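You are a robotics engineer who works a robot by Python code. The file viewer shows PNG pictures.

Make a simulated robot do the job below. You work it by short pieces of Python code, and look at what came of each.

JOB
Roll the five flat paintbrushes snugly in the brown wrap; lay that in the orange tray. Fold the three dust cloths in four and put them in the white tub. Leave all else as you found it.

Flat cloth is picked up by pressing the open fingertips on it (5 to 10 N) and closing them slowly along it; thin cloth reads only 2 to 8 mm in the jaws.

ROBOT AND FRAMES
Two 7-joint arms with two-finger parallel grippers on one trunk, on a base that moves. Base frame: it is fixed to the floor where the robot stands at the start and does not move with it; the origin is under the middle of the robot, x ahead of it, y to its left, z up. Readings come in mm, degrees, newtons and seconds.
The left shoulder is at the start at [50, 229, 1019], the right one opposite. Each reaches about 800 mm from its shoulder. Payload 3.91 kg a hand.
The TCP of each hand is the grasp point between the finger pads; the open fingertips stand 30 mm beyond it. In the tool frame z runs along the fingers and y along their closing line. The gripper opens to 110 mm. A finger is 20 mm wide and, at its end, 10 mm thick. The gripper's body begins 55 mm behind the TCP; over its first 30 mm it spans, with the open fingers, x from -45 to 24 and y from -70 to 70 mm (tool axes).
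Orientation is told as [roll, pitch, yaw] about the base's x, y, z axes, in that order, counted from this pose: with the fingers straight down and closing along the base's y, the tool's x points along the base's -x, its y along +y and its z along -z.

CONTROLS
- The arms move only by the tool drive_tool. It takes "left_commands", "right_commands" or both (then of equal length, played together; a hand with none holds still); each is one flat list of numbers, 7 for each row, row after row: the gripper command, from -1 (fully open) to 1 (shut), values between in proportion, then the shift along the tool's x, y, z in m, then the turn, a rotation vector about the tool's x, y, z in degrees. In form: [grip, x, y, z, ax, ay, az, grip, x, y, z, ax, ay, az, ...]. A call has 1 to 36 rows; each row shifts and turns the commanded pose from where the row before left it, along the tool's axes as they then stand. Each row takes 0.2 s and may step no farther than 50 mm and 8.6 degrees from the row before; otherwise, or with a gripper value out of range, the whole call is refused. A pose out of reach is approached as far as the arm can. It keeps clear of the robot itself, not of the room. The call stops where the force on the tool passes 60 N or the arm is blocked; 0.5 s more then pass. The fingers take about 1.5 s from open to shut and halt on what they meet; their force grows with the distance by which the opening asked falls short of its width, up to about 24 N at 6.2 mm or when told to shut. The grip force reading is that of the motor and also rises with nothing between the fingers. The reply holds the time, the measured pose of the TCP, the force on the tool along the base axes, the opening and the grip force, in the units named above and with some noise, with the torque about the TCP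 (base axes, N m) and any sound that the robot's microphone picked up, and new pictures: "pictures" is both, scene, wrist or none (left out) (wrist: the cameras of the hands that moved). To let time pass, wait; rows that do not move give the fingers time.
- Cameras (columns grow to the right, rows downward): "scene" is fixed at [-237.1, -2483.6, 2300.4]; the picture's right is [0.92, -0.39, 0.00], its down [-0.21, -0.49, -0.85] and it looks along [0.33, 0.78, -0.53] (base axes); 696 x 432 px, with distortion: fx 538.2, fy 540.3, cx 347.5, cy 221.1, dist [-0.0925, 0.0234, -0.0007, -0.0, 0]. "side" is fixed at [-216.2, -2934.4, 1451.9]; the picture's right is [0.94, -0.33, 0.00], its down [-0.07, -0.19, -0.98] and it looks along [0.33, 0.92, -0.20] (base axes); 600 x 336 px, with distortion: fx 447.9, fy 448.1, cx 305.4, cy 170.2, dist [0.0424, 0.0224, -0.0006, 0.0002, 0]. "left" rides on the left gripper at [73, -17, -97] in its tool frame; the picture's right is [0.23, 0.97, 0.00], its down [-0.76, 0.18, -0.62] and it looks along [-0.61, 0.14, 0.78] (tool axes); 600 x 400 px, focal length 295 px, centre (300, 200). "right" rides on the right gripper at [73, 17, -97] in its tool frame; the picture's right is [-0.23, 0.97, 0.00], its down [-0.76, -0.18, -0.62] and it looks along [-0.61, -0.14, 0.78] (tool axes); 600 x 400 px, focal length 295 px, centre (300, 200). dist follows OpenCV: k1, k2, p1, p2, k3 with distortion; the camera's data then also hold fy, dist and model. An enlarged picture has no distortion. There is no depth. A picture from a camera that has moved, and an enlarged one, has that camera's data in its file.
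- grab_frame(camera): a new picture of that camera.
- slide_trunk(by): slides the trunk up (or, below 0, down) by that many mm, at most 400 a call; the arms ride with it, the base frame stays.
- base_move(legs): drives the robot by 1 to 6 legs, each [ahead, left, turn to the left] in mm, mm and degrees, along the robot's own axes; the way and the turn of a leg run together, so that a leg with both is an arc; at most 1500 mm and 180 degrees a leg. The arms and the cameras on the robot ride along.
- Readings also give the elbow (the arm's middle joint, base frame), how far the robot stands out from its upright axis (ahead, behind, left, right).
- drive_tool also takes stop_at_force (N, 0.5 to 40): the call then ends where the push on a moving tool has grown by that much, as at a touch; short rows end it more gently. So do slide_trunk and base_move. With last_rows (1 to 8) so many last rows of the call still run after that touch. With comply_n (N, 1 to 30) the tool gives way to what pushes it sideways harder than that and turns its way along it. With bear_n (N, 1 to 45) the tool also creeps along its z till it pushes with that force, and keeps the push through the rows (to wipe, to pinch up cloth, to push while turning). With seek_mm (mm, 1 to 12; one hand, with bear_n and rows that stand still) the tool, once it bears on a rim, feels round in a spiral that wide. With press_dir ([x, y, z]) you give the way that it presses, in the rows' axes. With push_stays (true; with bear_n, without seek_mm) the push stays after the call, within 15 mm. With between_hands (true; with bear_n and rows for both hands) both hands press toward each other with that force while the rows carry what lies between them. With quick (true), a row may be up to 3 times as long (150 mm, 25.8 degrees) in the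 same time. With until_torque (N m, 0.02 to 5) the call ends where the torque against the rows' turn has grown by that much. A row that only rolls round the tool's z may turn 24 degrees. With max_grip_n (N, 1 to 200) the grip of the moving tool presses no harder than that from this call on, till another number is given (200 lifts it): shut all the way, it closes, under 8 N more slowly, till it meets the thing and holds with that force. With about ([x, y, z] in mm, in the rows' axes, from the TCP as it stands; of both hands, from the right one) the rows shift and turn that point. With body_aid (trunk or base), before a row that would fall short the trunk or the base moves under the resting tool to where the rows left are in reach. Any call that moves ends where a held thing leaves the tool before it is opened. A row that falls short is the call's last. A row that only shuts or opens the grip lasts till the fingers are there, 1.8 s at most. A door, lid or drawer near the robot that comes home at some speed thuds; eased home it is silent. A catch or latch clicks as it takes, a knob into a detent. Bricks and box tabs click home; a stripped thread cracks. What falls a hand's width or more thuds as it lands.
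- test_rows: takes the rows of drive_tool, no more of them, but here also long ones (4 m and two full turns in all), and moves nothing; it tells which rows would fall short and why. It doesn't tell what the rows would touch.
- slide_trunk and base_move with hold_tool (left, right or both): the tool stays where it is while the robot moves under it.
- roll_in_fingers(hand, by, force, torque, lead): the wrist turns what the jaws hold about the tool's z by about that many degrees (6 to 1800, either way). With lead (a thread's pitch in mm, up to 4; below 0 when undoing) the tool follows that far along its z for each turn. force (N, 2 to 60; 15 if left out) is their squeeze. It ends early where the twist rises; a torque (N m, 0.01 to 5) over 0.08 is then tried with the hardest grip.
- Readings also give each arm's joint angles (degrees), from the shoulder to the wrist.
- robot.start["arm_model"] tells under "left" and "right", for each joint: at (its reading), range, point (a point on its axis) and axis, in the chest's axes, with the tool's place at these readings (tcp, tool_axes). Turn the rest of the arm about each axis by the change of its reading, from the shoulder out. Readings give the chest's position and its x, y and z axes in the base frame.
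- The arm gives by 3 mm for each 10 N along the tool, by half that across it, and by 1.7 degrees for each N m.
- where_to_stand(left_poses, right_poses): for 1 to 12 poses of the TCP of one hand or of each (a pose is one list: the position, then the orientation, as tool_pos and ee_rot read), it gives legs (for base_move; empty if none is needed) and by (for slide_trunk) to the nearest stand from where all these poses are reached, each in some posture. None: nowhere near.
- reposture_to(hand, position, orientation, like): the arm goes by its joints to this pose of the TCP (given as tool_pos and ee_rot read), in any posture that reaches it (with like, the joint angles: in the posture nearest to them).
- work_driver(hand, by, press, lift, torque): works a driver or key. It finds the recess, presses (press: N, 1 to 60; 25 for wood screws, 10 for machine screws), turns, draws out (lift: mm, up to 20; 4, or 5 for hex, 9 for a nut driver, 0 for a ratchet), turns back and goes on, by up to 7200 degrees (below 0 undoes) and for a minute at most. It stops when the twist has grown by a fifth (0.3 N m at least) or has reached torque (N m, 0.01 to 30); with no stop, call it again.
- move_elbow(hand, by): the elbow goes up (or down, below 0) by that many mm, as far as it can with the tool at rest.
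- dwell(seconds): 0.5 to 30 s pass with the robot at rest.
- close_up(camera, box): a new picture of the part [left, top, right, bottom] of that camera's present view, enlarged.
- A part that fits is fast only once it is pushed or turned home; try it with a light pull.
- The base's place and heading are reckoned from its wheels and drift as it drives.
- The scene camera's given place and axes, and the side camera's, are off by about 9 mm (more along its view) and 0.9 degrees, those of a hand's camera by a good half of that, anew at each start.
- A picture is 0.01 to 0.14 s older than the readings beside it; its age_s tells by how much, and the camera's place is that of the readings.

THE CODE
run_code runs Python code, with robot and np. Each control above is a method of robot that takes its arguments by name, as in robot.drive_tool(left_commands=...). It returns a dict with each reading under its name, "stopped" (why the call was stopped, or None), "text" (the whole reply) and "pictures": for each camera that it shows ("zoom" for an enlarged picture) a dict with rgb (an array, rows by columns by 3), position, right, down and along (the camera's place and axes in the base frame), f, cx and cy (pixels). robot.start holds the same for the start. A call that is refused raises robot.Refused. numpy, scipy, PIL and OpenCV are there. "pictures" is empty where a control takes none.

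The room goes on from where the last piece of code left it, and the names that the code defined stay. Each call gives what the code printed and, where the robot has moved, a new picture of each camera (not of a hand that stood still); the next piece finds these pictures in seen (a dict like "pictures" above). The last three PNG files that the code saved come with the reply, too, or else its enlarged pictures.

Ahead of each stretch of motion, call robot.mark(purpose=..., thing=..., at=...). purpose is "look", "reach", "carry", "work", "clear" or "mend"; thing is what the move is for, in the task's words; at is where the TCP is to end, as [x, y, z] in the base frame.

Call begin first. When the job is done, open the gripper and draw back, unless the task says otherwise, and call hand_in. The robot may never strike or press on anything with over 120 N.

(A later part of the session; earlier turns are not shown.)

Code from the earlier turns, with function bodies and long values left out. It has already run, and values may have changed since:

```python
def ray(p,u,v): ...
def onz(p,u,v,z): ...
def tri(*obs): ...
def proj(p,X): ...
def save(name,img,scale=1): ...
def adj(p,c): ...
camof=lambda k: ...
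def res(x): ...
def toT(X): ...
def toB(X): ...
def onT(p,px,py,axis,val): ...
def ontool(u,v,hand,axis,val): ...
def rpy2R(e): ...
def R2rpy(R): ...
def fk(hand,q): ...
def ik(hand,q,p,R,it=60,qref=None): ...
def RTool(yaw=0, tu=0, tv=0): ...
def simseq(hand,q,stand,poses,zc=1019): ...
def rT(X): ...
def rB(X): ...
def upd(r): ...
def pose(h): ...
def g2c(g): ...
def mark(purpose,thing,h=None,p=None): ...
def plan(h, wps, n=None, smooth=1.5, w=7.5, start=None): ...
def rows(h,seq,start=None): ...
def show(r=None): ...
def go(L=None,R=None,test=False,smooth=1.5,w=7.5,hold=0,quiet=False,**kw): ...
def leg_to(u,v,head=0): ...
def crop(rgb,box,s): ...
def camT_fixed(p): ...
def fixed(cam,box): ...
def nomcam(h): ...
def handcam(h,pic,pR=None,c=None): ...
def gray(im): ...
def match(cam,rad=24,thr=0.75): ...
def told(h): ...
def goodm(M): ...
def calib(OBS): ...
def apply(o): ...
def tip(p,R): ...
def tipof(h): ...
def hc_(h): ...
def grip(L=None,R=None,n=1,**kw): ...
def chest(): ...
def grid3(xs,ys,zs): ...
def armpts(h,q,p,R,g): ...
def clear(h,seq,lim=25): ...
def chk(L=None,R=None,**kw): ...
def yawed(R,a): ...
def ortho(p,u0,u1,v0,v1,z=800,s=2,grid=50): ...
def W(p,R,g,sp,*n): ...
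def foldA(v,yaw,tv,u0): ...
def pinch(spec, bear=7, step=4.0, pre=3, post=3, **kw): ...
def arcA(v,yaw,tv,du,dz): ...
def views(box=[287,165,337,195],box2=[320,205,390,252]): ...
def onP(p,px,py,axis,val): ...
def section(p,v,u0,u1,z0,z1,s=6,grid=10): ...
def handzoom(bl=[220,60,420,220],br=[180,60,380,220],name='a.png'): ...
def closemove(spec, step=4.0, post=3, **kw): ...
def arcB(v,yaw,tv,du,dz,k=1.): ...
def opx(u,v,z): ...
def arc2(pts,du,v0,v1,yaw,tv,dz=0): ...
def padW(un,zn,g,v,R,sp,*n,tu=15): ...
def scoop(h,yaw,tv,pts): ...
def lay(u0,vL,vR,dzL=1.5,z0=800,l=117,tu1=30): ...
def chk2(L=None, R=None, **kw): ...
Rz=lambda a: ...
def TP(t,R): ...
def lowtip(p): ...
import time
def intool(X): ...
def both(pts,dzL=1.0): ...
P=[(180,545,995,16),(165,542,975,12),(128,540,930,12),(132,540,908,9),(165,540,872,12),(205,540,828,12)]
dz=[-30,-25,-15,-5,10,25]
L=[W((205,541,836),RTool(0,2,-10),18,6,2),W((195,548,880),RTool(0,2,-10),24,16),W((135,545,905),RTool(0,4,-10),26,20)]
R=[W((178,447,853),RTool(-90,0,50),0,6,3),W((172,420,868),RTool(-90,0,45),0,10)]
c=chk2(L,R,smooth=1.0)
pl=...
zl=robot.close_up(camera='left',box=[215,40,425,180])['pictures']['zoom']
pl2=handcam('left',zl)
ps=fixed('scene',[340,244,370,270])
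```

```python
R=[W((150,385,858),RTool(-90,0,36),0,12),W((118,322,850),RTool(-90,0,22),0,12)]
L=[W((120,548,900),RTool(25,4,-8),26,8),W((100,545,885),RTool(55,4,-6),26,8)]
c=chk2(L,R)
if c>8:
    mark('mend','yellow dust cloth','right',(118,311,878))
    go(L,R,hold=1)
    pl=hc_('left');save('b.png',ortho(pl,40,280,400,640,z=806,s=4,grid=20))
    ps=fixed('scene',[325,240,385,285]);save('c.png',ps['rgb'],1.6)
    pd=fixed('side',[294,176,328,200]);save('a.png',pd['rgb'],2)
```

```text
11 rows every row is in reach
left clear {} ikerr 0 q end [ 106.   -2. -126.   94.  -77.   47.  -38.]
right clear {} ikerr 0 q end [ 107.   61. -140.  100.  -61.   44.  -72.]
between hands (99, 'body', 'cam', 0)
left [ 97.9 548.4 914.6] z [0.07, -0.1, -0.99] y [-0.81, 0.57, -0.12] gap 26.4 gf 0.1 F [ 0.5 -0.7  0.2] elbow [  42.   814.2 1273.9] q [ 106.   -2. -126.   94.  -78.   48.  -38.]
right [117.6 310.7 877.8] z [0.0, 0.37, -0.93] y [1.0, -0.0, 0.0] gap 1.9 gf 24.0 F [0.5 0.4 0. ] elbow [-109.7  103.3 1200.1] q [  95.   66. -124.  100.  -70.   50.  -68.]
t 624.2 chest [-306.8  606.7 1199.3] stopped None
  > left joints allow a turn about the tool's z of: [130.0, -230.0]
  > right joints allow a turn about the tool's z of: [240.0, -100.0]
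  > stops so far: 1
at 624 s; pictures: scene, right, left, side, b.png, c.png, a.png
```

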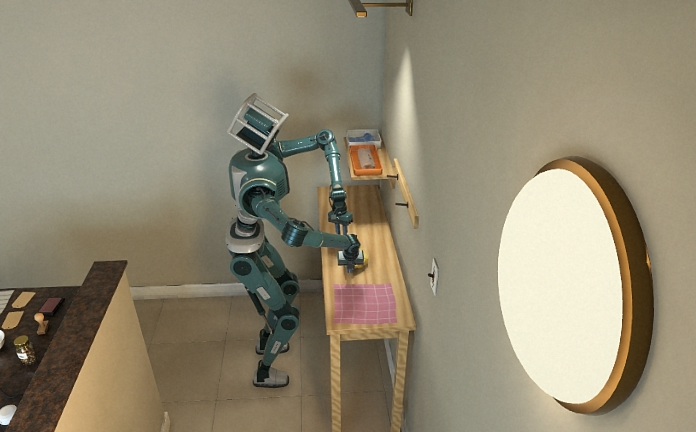

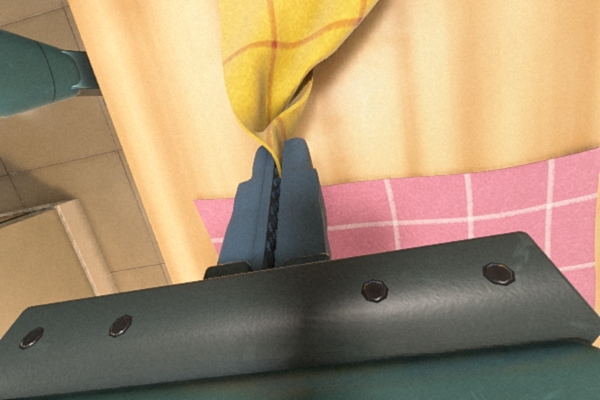

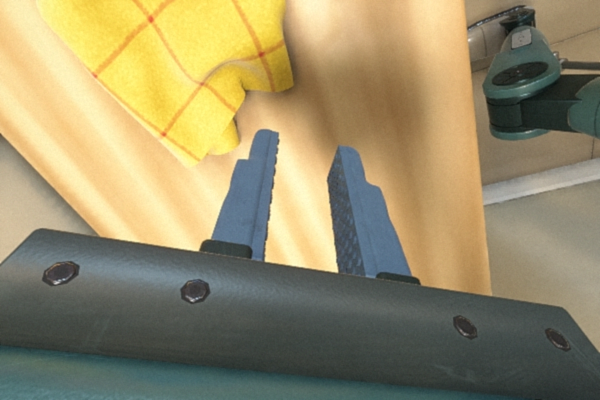

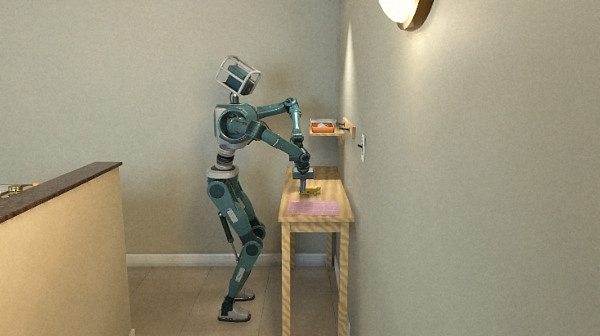

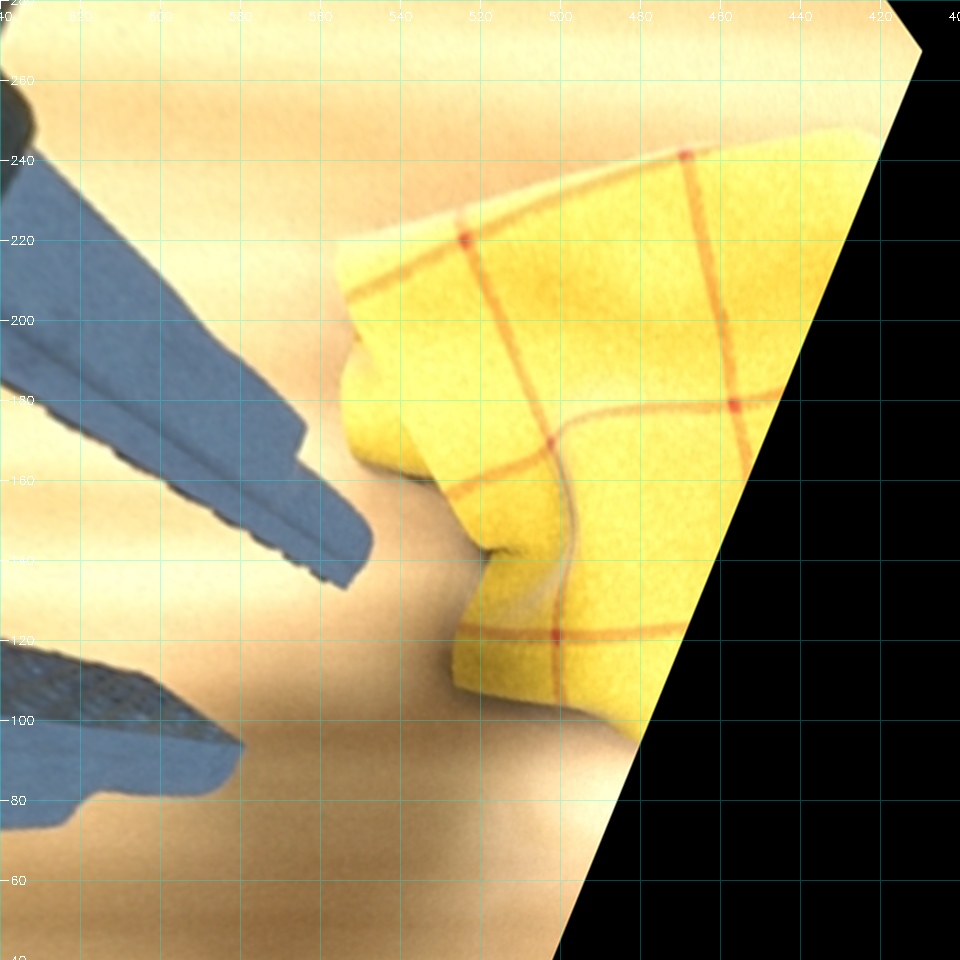

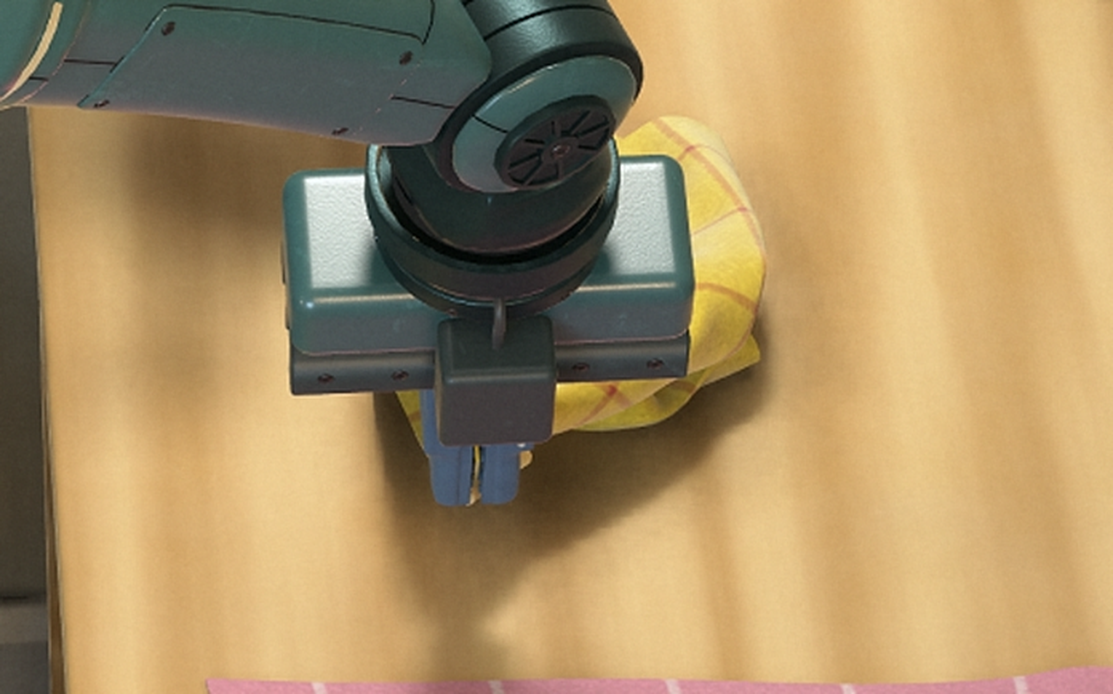

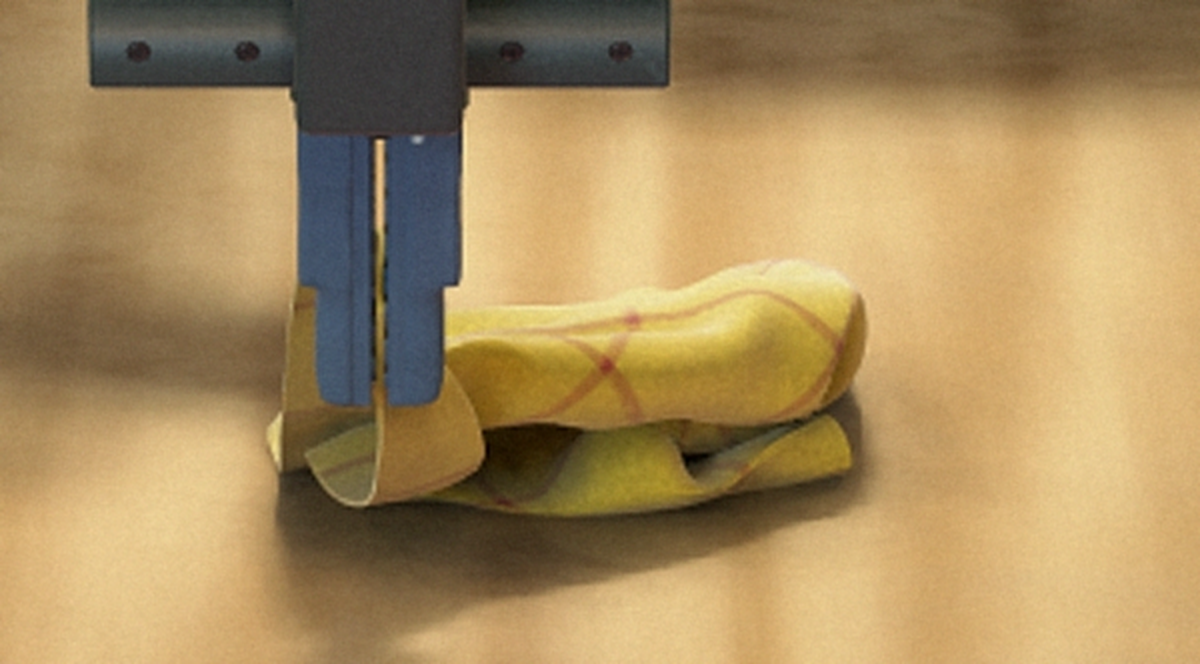

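```python
pl_a=handcam('left',robot.close_up(camera='left',box=[200,20,340,113])['pictures']['zoom'])
Ry=RTool(81,0,-3)
L=[W((104,522,855),RTool(74,1,-4),30,14),W((106,513,828),Ry,30,10)]
if chk2(L,[W(tipof('right'),None,0,10)][:0] or None)>8:
    mark('mend','yellow dust cloth','left',(108,514,831))
    go(L,hold=1)
    pl_b=handcam('left',robot.close_up(camera='left',box=[220,70,400,190])['pictures']['zoom'])
    save('a.png',pl_a['rgb'],2);save('b.png',pl_b['rgb'],2)
```

```text
Traceback (most recent call last):
  File "code211", line 4, in <module>
    if chk2(L,[W(tipof('right'),None,0,10)][:0] or None)>8:
               ~^^^^^^^^^^^^^^^^^^^^^^^^^^
  File "code28", line 2, in W
    def W(p,R,g,sp,*n): return (tip(p,R),R,g,sp,*n)
                                ~~~^^^^^
  File "code14", line 2, in tip
    def tip(p,R): return np.array(p,float)-30*R[:,2]
                                              ~^^^^^
TypeError: 'NoneType' object is not subscriptable
at 624 s; pictures: 1015_zoom.png
```

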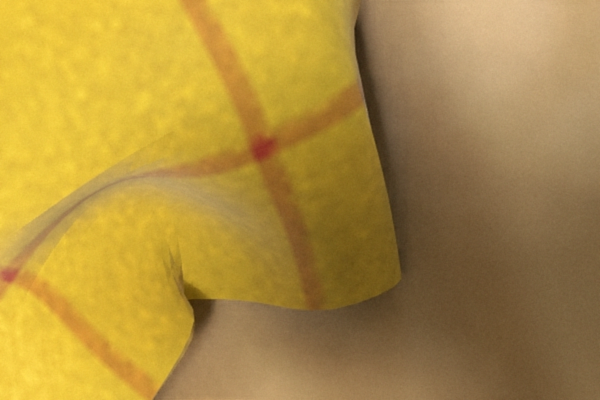

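```python
Rr_=pose('right')[1]
if chk2(L,[W(tipof('right'),Rr_,0,10)])>8:
    mark('mend','yellow dust cloth','left',(108,514,831))
    go(L,hold=1)
    pl_b=handcam('left',robot.close_up(camera='left',box=[220,70,400,190])['pictures']['zoom'])
    save('a.png',pl_a['rgb'],2);save('b.png',pl_b['rgb'],2)
```

```text
8 rows every row is in reach
left clear {} ikerr 0 q end [  96.  -11. -128.   77.  -72.   51.  -20.]
right clear {} ikerr 0 q end [  95.   66. -124.  100.  -70.   50.  -68.]
between hands (49, 'cam', 'cam', 6)
left [106.6 514.9 857.5] z [0.0, -0.05, -1.0] y [-0.99, 0.16, -0.01] gap 29.4 gf 0.0 F [ 0.5 -0.9  0.2] elbow [  46.4  778.9 1201.9] q [  92.   -8. -123.   77.  -79.   55.  -18.]
right [117.5 310.4 877.3] z [0.0, 0.37, -0.93] y [1.0, -0.0, 0.0] gap 1.9 gf 23.9 F [ 0.5 -0.   0. ] elbow [-107.8  104.1 1202. ] q [  94.   66. -124.  100.  -70.   50.  -68.]
t 626.5 chest [-306.8  606.7 1202.5] stopped None
  > left joints allow a turn about the tool's z of: [150.0, -200.0]
  > stops so far: 1
at 626 s; pictures: scene, left, side, a.png, b.png
```

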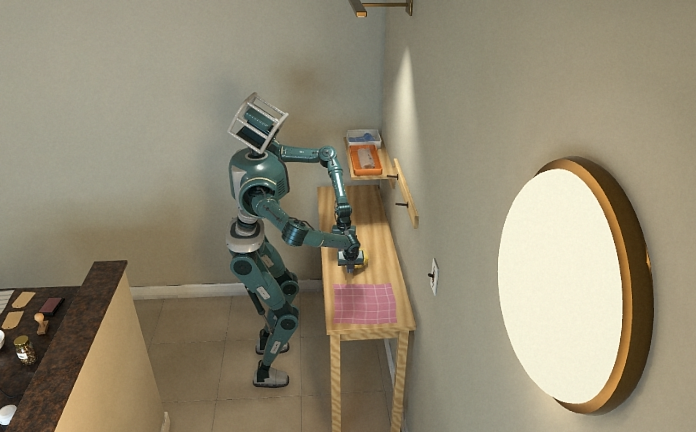

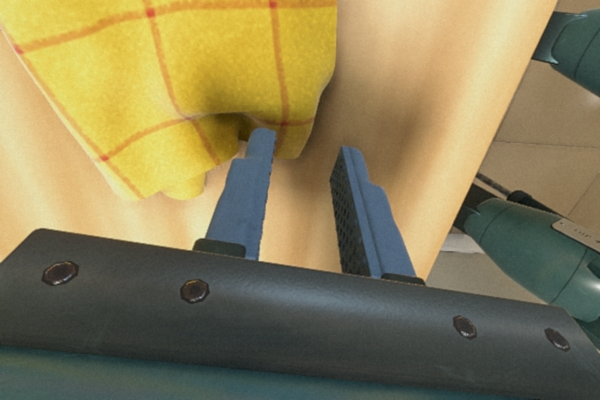

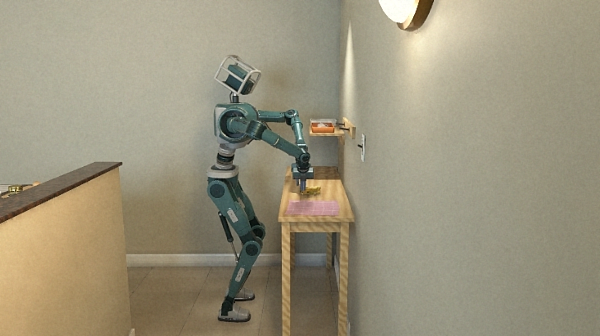

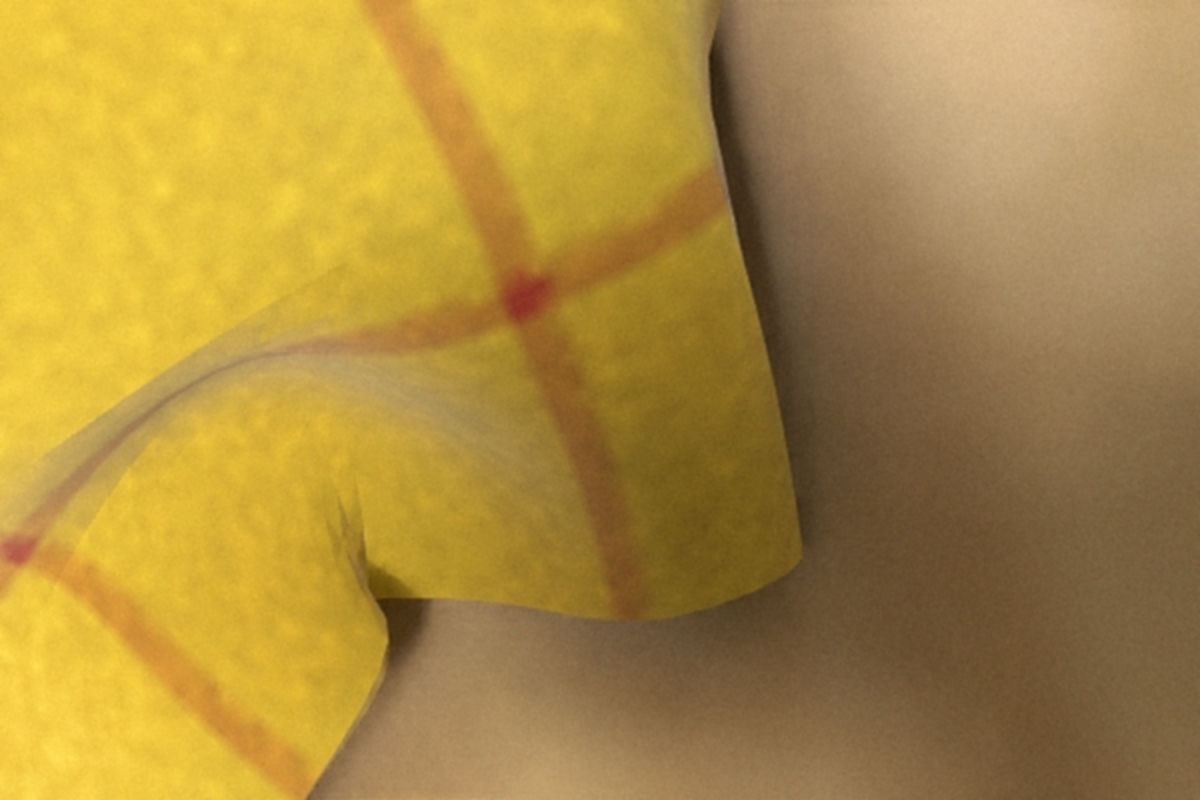

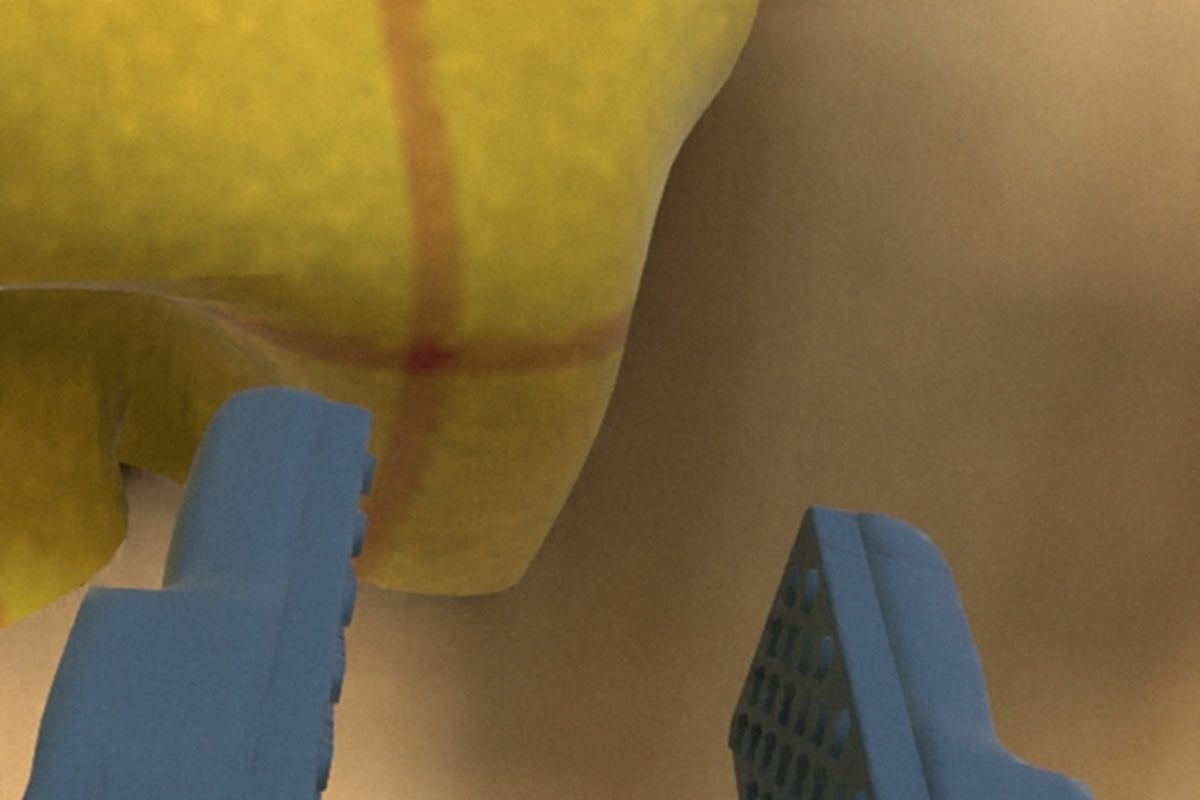

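```python
for nm,a,b in(('P1',(526,297),(431,358)),('ridge5',(722,190),(626,330)),('cornerRidge',(801,558),(513,586)),('lineEnd',(627,617),(358,583)),('notch',(378,599),(122,465))):
    X,e=tri((pl_a,a[0]/2,a[1]/2),(pl_b,b[0]/2,b[1]/2));print(nm,X.round(1),e)
pd=fixed('side',[298,182,312,194]);save('a.png',section(pd,510,70,150,785,850,s=12,grid=10))
```

```text
P1 [117.  500.6 820.2] [0.0, 0.0]
ridge5 [102.5 500.  813.3] [0.1, 0.1]
cornerRidge [109.3 527.1 803.2] [0.2, 0.2]
lineEnd [122.8 525.1 808.7] [0.1, 0.1]
notch [142.5 517.  805.7] [0.0, 0.0]
at 626 s; pictures: a.png
```

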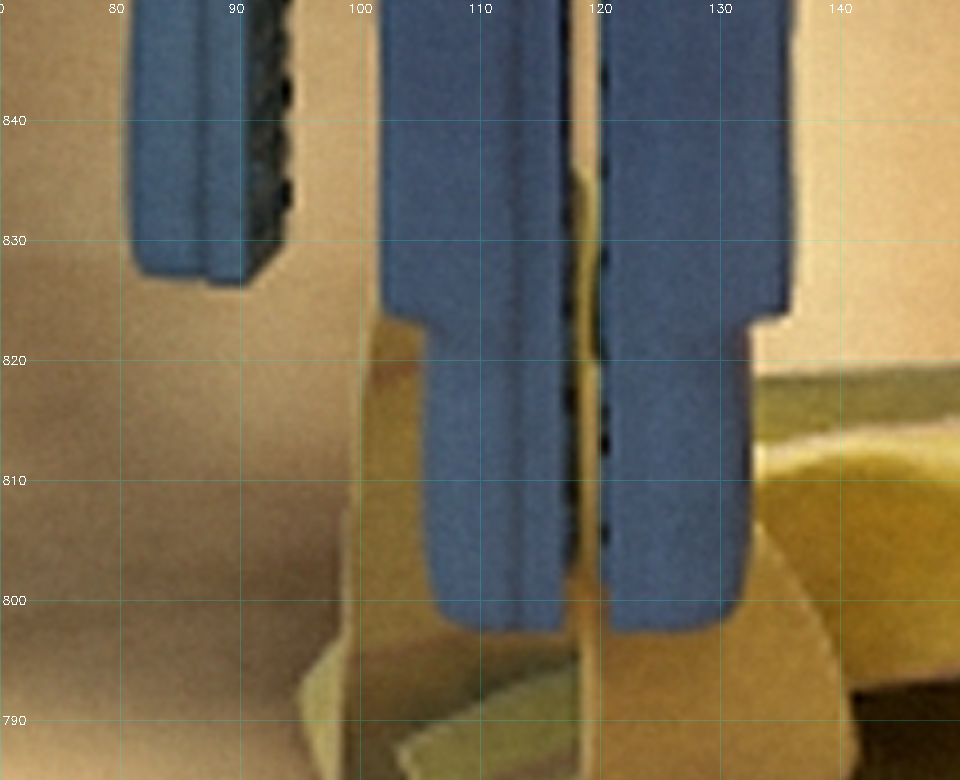

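```python
Ry=RTool(79,0,-2)
go([W((111,514.5,812),Ry,29.4,8),W((111,514.5,805),Ry,29.4,6)],quiet=True)
a=robot.close_up(camera='left',box=[220,70,400,190])['pictures']['zoom']['rgb']
pinch({'left':None},bear=6,pre=3,post=3,max_grip_n=200)
b=robot.close_up(camera='left',box=[220,70,400,190])['pictures']['zoom']['rgb'];save('a.png',np.hstack([a,b]),1.4)
```

```text
left [110.9 514.2 831.3] z [0.0, -0.03, -1.0] y [-0.98, 0.19, -0.01] gap 2.5 gf 22.6 F [ 0.7 -1.5  4.6] elbow [  44.   773.7 1172.7] q [  86.   -9. -122.   72.  -83.   57.  -22.]
right [117.3 310.5 877.9] z [0.0, 0.37, -0.93] y [1.0, -0.0, 0.0] gap 1.9 gf 24.0 F [0.8 0.1 0.2] elbow [-108.   104.1 1202.9] q [  94.   66. -124.  100.  -70.   50.  -68.]
t 631.3 chest [-307.4  606.9 1202.8] stopped None
  > left joints allow a turn about the tool's z of: [150.0, -200.0]
  > stops so far: 1
left tip [110.9 513.1 801.3]
at 631 s; pictures: scene, left, side, a.png
```

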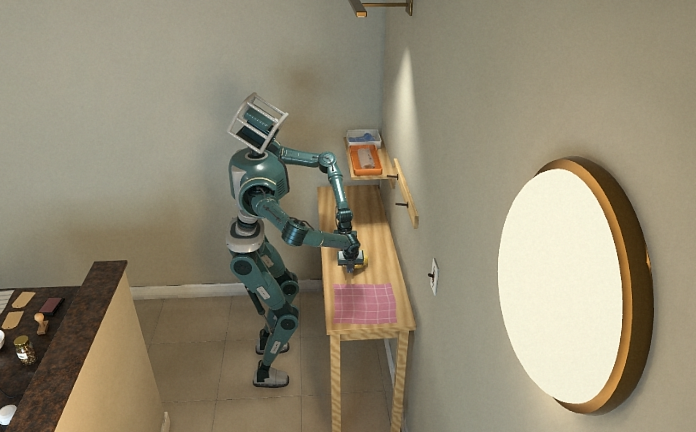

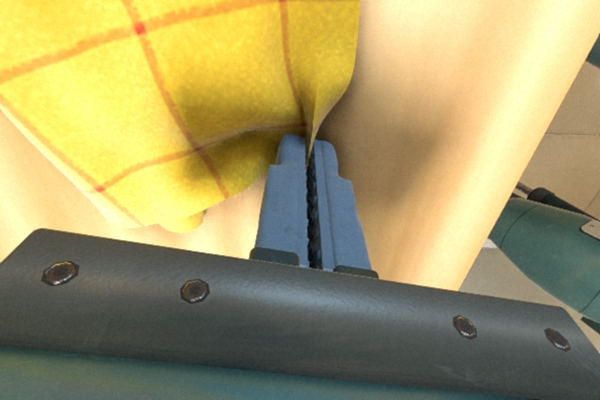

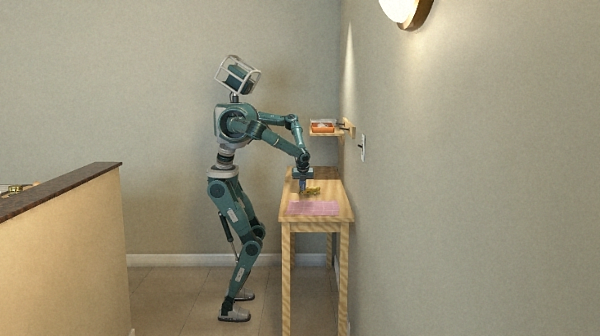

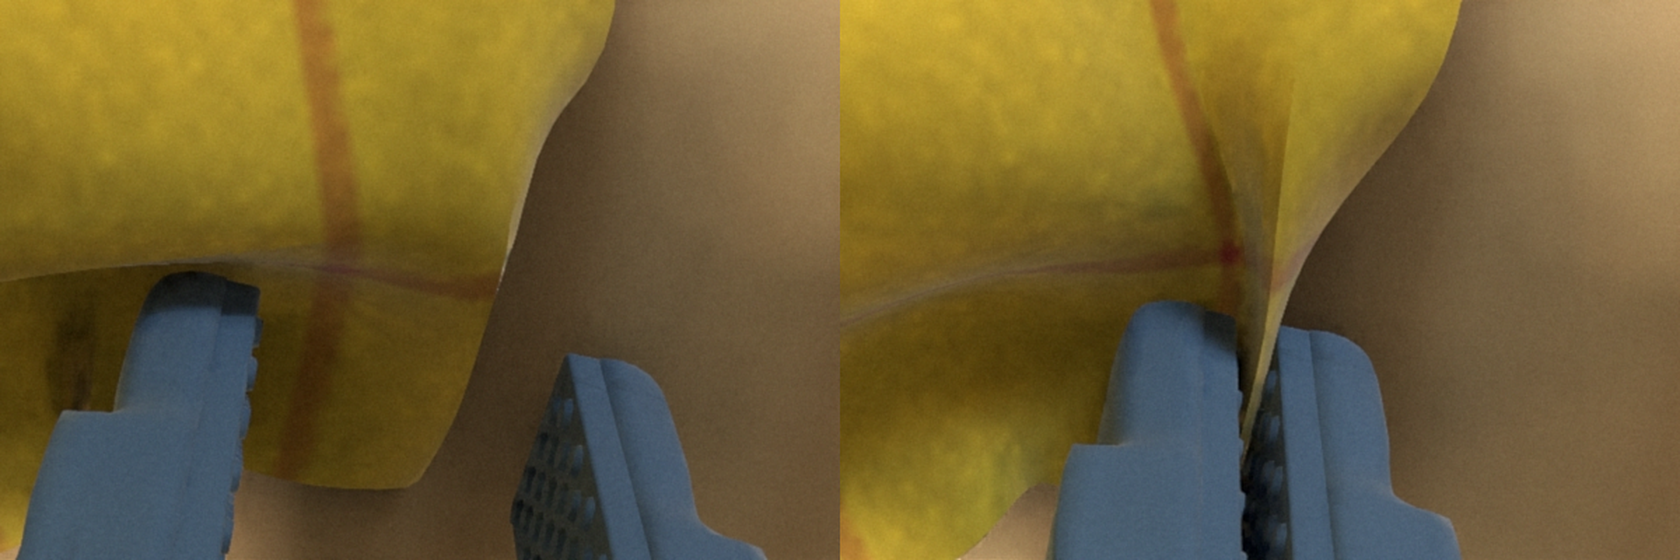

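```python
L=[W((110,520,840),RTool(82,0,-2),0,14),W((90,555,950),RTool(90,0,-2),0,26),W((60,578,1062),RTool(90,0,-2),0,22)]
R=[W((114,322,868),RTool(-90,0,16),0,7),W((90,334,955),RTool(-90,0,6),0,20),W((60,345,1061),RTool(-90,0,2),0,22)]
c=chk2(L,R);S=go(L,R,test=True)
print([round(float(np.linalg.norm((a[0]+30*a[1][:,2])-(b[0]+30*b[1][:,2])))) for a,b in zip(S['left'],S['right'])])
if c>10:
    mark('mend','yellow dust cloth','left',(60,579,1092))
    go(L,R,hold=3);time.sleep(1)
    ps=fixed('scene',[300,170,390,280]);pd=fixed('side',[270,125,345,215])
    a=section(pd,460,-60,200,780,1120,s=2.6,grid=20);b=section(ps,460,-60,200,780,1120,s=2.6,grid=20)
    save('a.png',np.hstack([a,b]))
```

```text
15 rows every row is in reach
left clear {} ikerr 0 q end [ 118.   11. -105.  103.  -64.   74.   -5.]
right clear {} ikerr 0 q end [ 128.   65. -117.  123.  -72.   87.  -36.]
between hands (28, 'cam', 'cam', 11)
15 rows every row is in reach
[198, 198, 199, 201, 205, 210, 214, 219, 222, 224, 227, 229, 231, 232, 233]
left [  60.1  579.4 1089.2] z [-0.0, -0.03, -1.0] y [-1.0, -0.0, 0.0] gap 2.5 gf 23.2 F [ 0.5 -0.8  0. ] elbow [  16.9  879.5 1339. ] q [ 117.   11. -104.  103.  -65.   75.   -5.]
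right [  60.   343.8 1090.8] z [0.0, 0.03, -1.0] y [1.0, 0.0, 0.0] gap 1.9 gf 24.0 F [ 0.2  0.2 -0.1] elbow [-130.   102.9 1271.9] q [ 123.   66. -111.  123.  -74.   89.  -35.]
t 635.0 chest [-306.9  606.9 1202. ] stopped None
  > left joints allow a turn about the tool's z of: [170.0, -220.0]
  > right joints allow a turn about the tool's z of: [210.0, -130.0]
  > stops so far: 1
at 636 s; pictures: scene, right, left, side, a.png
```

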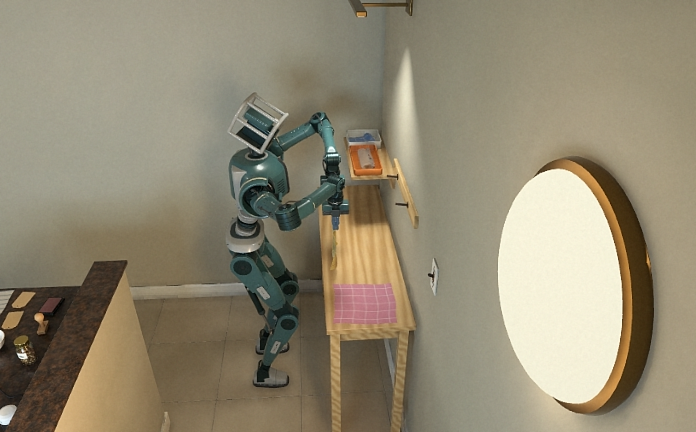

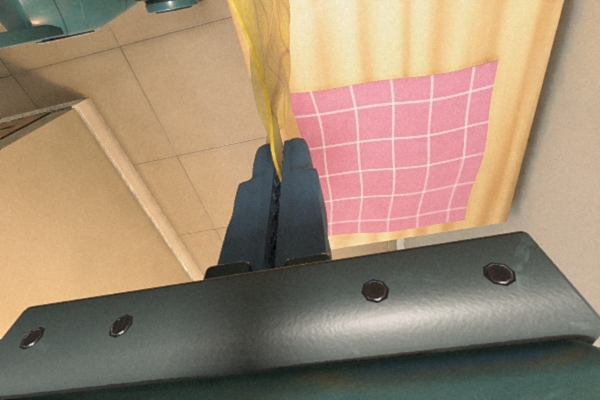

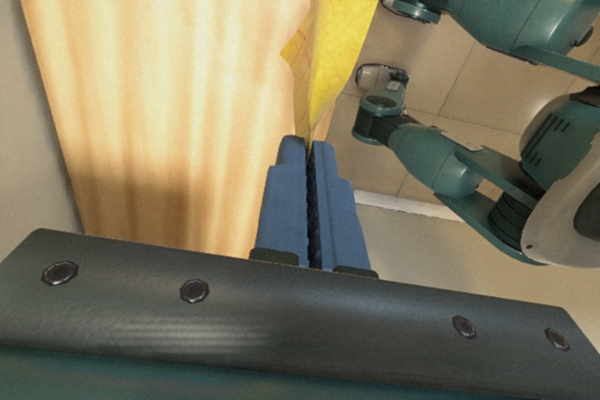

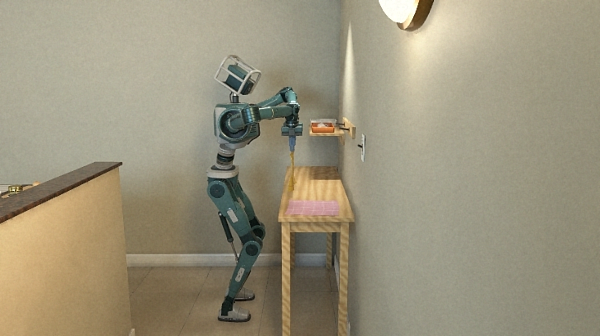

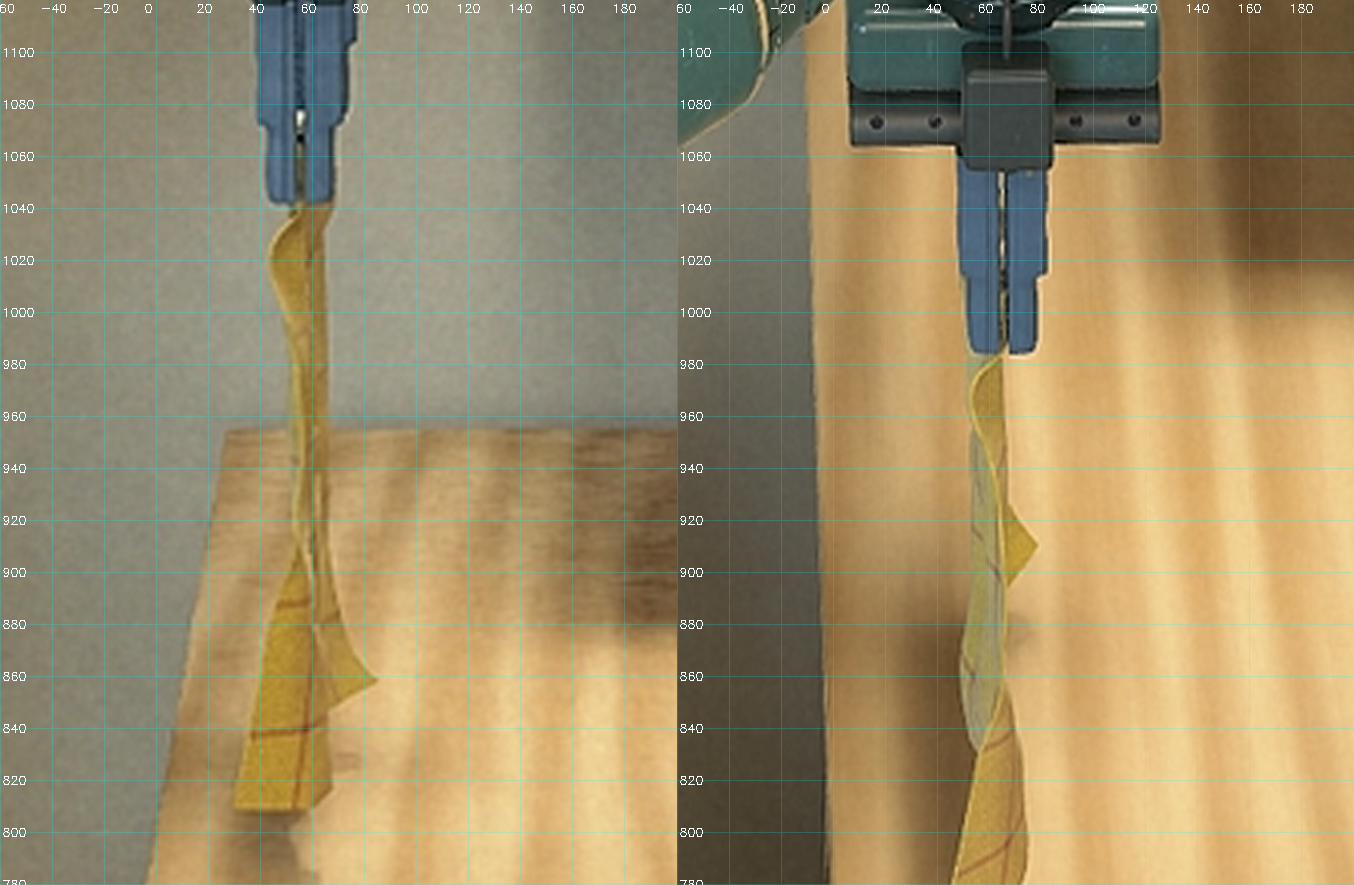

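```python
vL,vR=578,344
L,R=both([(42,1042,0,10),(60,1024,0,12),(92,1005,2,16),(148,955,6,18),(207,902,10,14)])
c=chk2(L,R)
if c>10:
    mark('work','yellow dust cloth','left',(202,579,932))
    go(L,R,hold=1)
    ps=fixed('scene',[320,225,400,290]);save('a.png',ortho(ps,0,300,300,640,z=800.5,s=2.6,grid=20))
    pl=hc_('left');pr=hc_('right')
    save('c.png',np.hstack([ortho(pl,0,260,460,640,z=800.5,s=3.4,grid=20),ortho(pr,0,260,280,460,z=800.5,s=3.4,grid=20)]))
```

```text
19 rows every row is in reach
left clear {} ikerr 0 q end [  99.    3. -119.   77.  -84.   60.  -17.]
right clear {} ikerr 0 q end [ 100.   51. -118.   97.  -93.   60.  -42.]
between hands (28, 'cam', 'cam', 0)
left [202.1 579.3 933.4] z [0.18, -0.04, -0.98] y [-0.98, -0.01, -0.18] gap 2.5 gf 22.9 F [ 0.9 -0.8 -0.1] elbow [  49.7  838.  1240.9] q [  99.    3. -119.   78.  -84.   59.  -17.]
right [201.9 343.5 930.5] z [0.17, 0.04, -0.99] y [0.99, -0.0, 0.17] gap 1.9 gf 23.9 F [ 0.4 -0.1  0.3] elbow [ -43.1  152.3 1228.9] q [ 100.   50. -119.   97.  -92.   60.  -42.]
t 642.3 chest [-306.9  606.9 1202.2] stopped None
  > left joints allow a turn about the tool's z of: [150.0, -190.0]
  > right joints allow a turn about the tool's z of: [210.0, -130.0]
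  > stops so far: 1
at 642 s; pictures: scene, right, left, side, a.png, c.png
```

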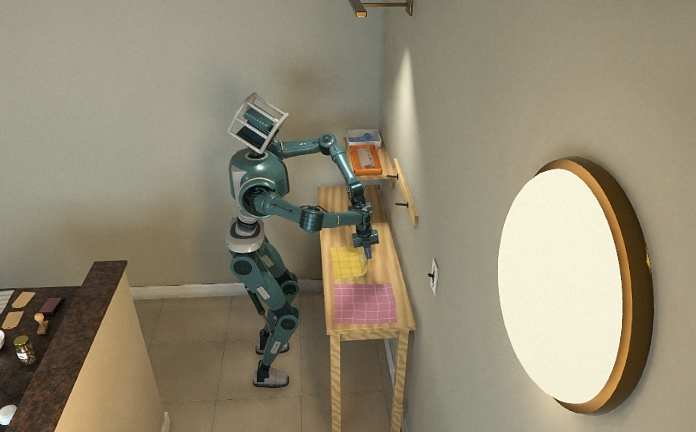

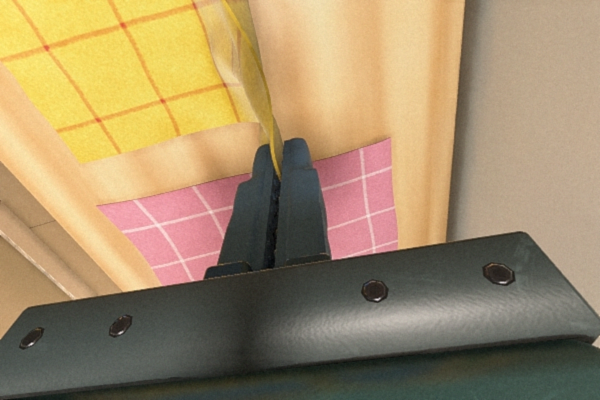

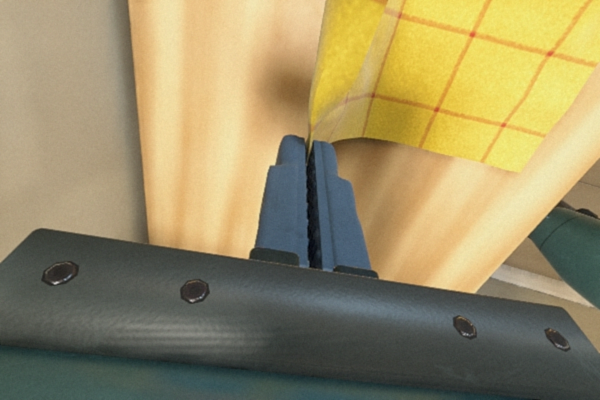

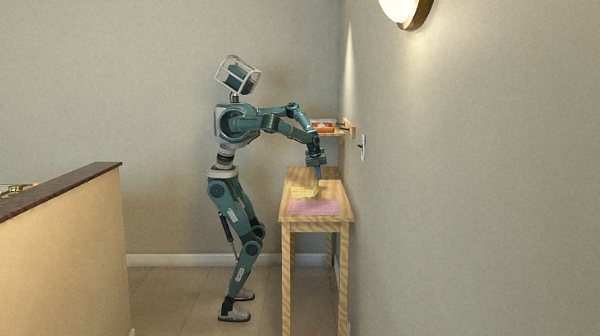

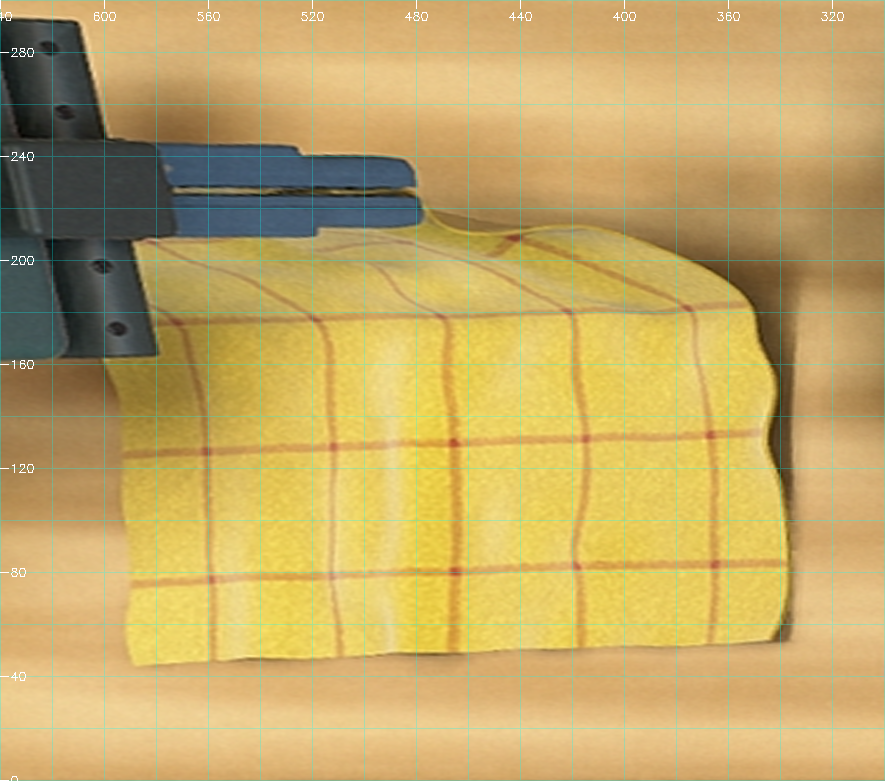

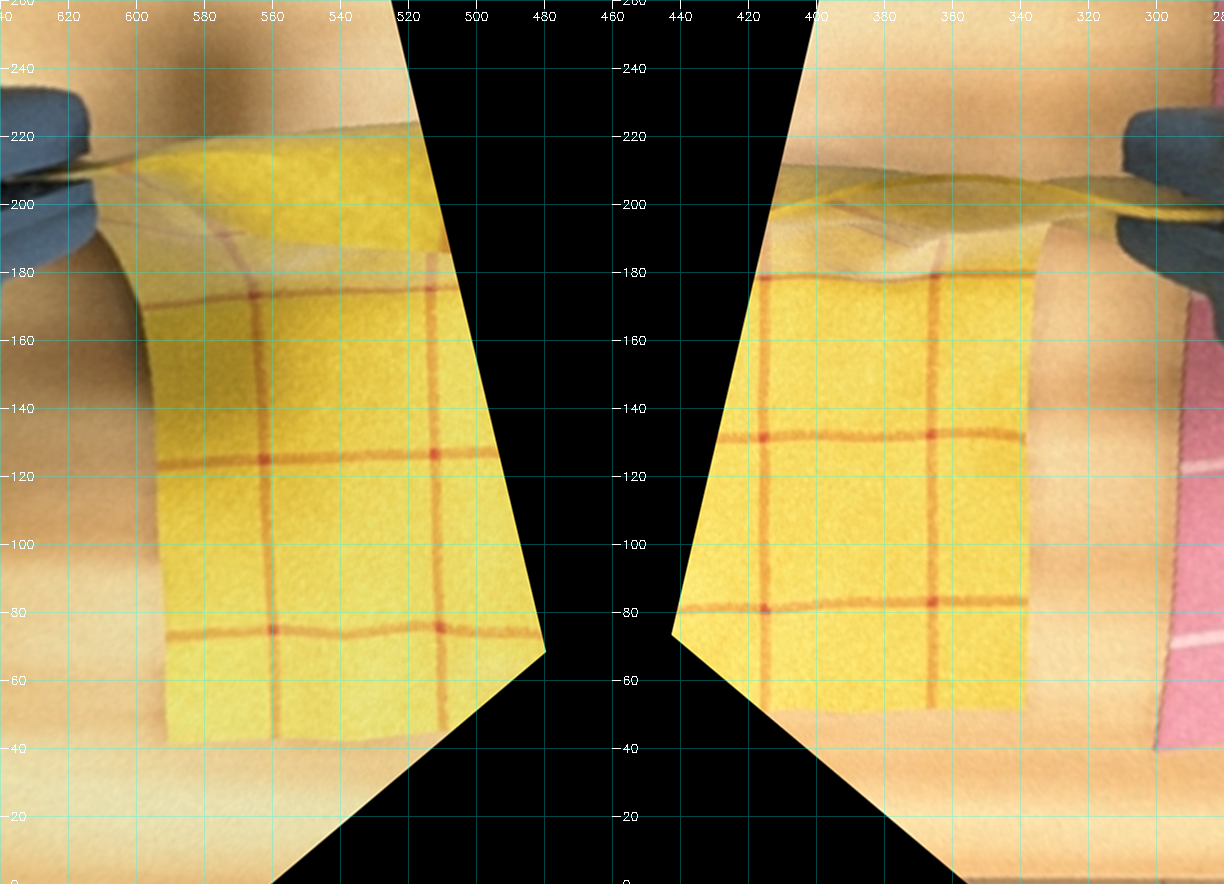

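```python
pts=[(170,897,14,16,0.3),(124,877,20,16,0.6),(90,843,26,14,0.9),(73,818,30,10,1),(69,809,30,6,1)]
L=[W((u,578,z+1),RTool(90+2*k,t,-2),0,sp) for u,z,t,sp,k in pts]
R=[W((u+6*k,344+3*k,z),RTool(-90+2*k,t,2),0,sp) for u,z,t,sp,k in pts]
c=chk2(L,R)
if c>4:
    mark('work','yellow dust cloth','left',(54,579,836))
    go(L,R,hold=1)
    pl=hc_('left');pr=hc_('right')
    save('c.png',np.hstack([ortho(pl,0,220,480,640,z=802,s=4,grid=20),ortho(pr,0,220,280,440,z=802,s=4,grid=20)]))
    pd=fixed('side',[280,175,330,210]);save('b.png',section(pd,340,0,240,780,920,s=4,grid=20))
```

```text
16 rows every row is in reach
left clear {} ikerr 0 q end [  94.   -7. -134.  109. -134.   64.   48.]
right clear {} ikerr 0 q end [  80.   66. -128.  129. -162.   54.    3.]
between hands (27, 'cam', 'cam', 15)
left [ 53.7 579.7 835.9] z [0.5, -0.04, -0.87] y [-0.87, -0.03, -0.5] gap 2.5 gf 23.4 F [ 0.5 -0.8  0.1] elbow [  49.9  797.7 1197.2] q [  91.   -5. -132.  109. -135.   66.   46.]
right [ 60.2 345.5 834.6] z [0.5, 0.04, -0.86] y [0.86, 0.04, 0.5] gap 1.9 gf 24.6 F [ 0.5  0.2 -0.1] elbow [-127.3   98.6 1158. ] q [  75.   68. -122.  128. -162.   54.   -0.]
t 646.0 chest [-306.8  606.8 1203.2] stopped None
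  > left joints allow a turn about the tool's z of: [230.0, -170.0]
  > right joints allow a turn about the tool's z of: [190.0, -180.0]
  > stops so far: 1
at 646 s; pictures: scene, right, left, side, c.png, b.png
```

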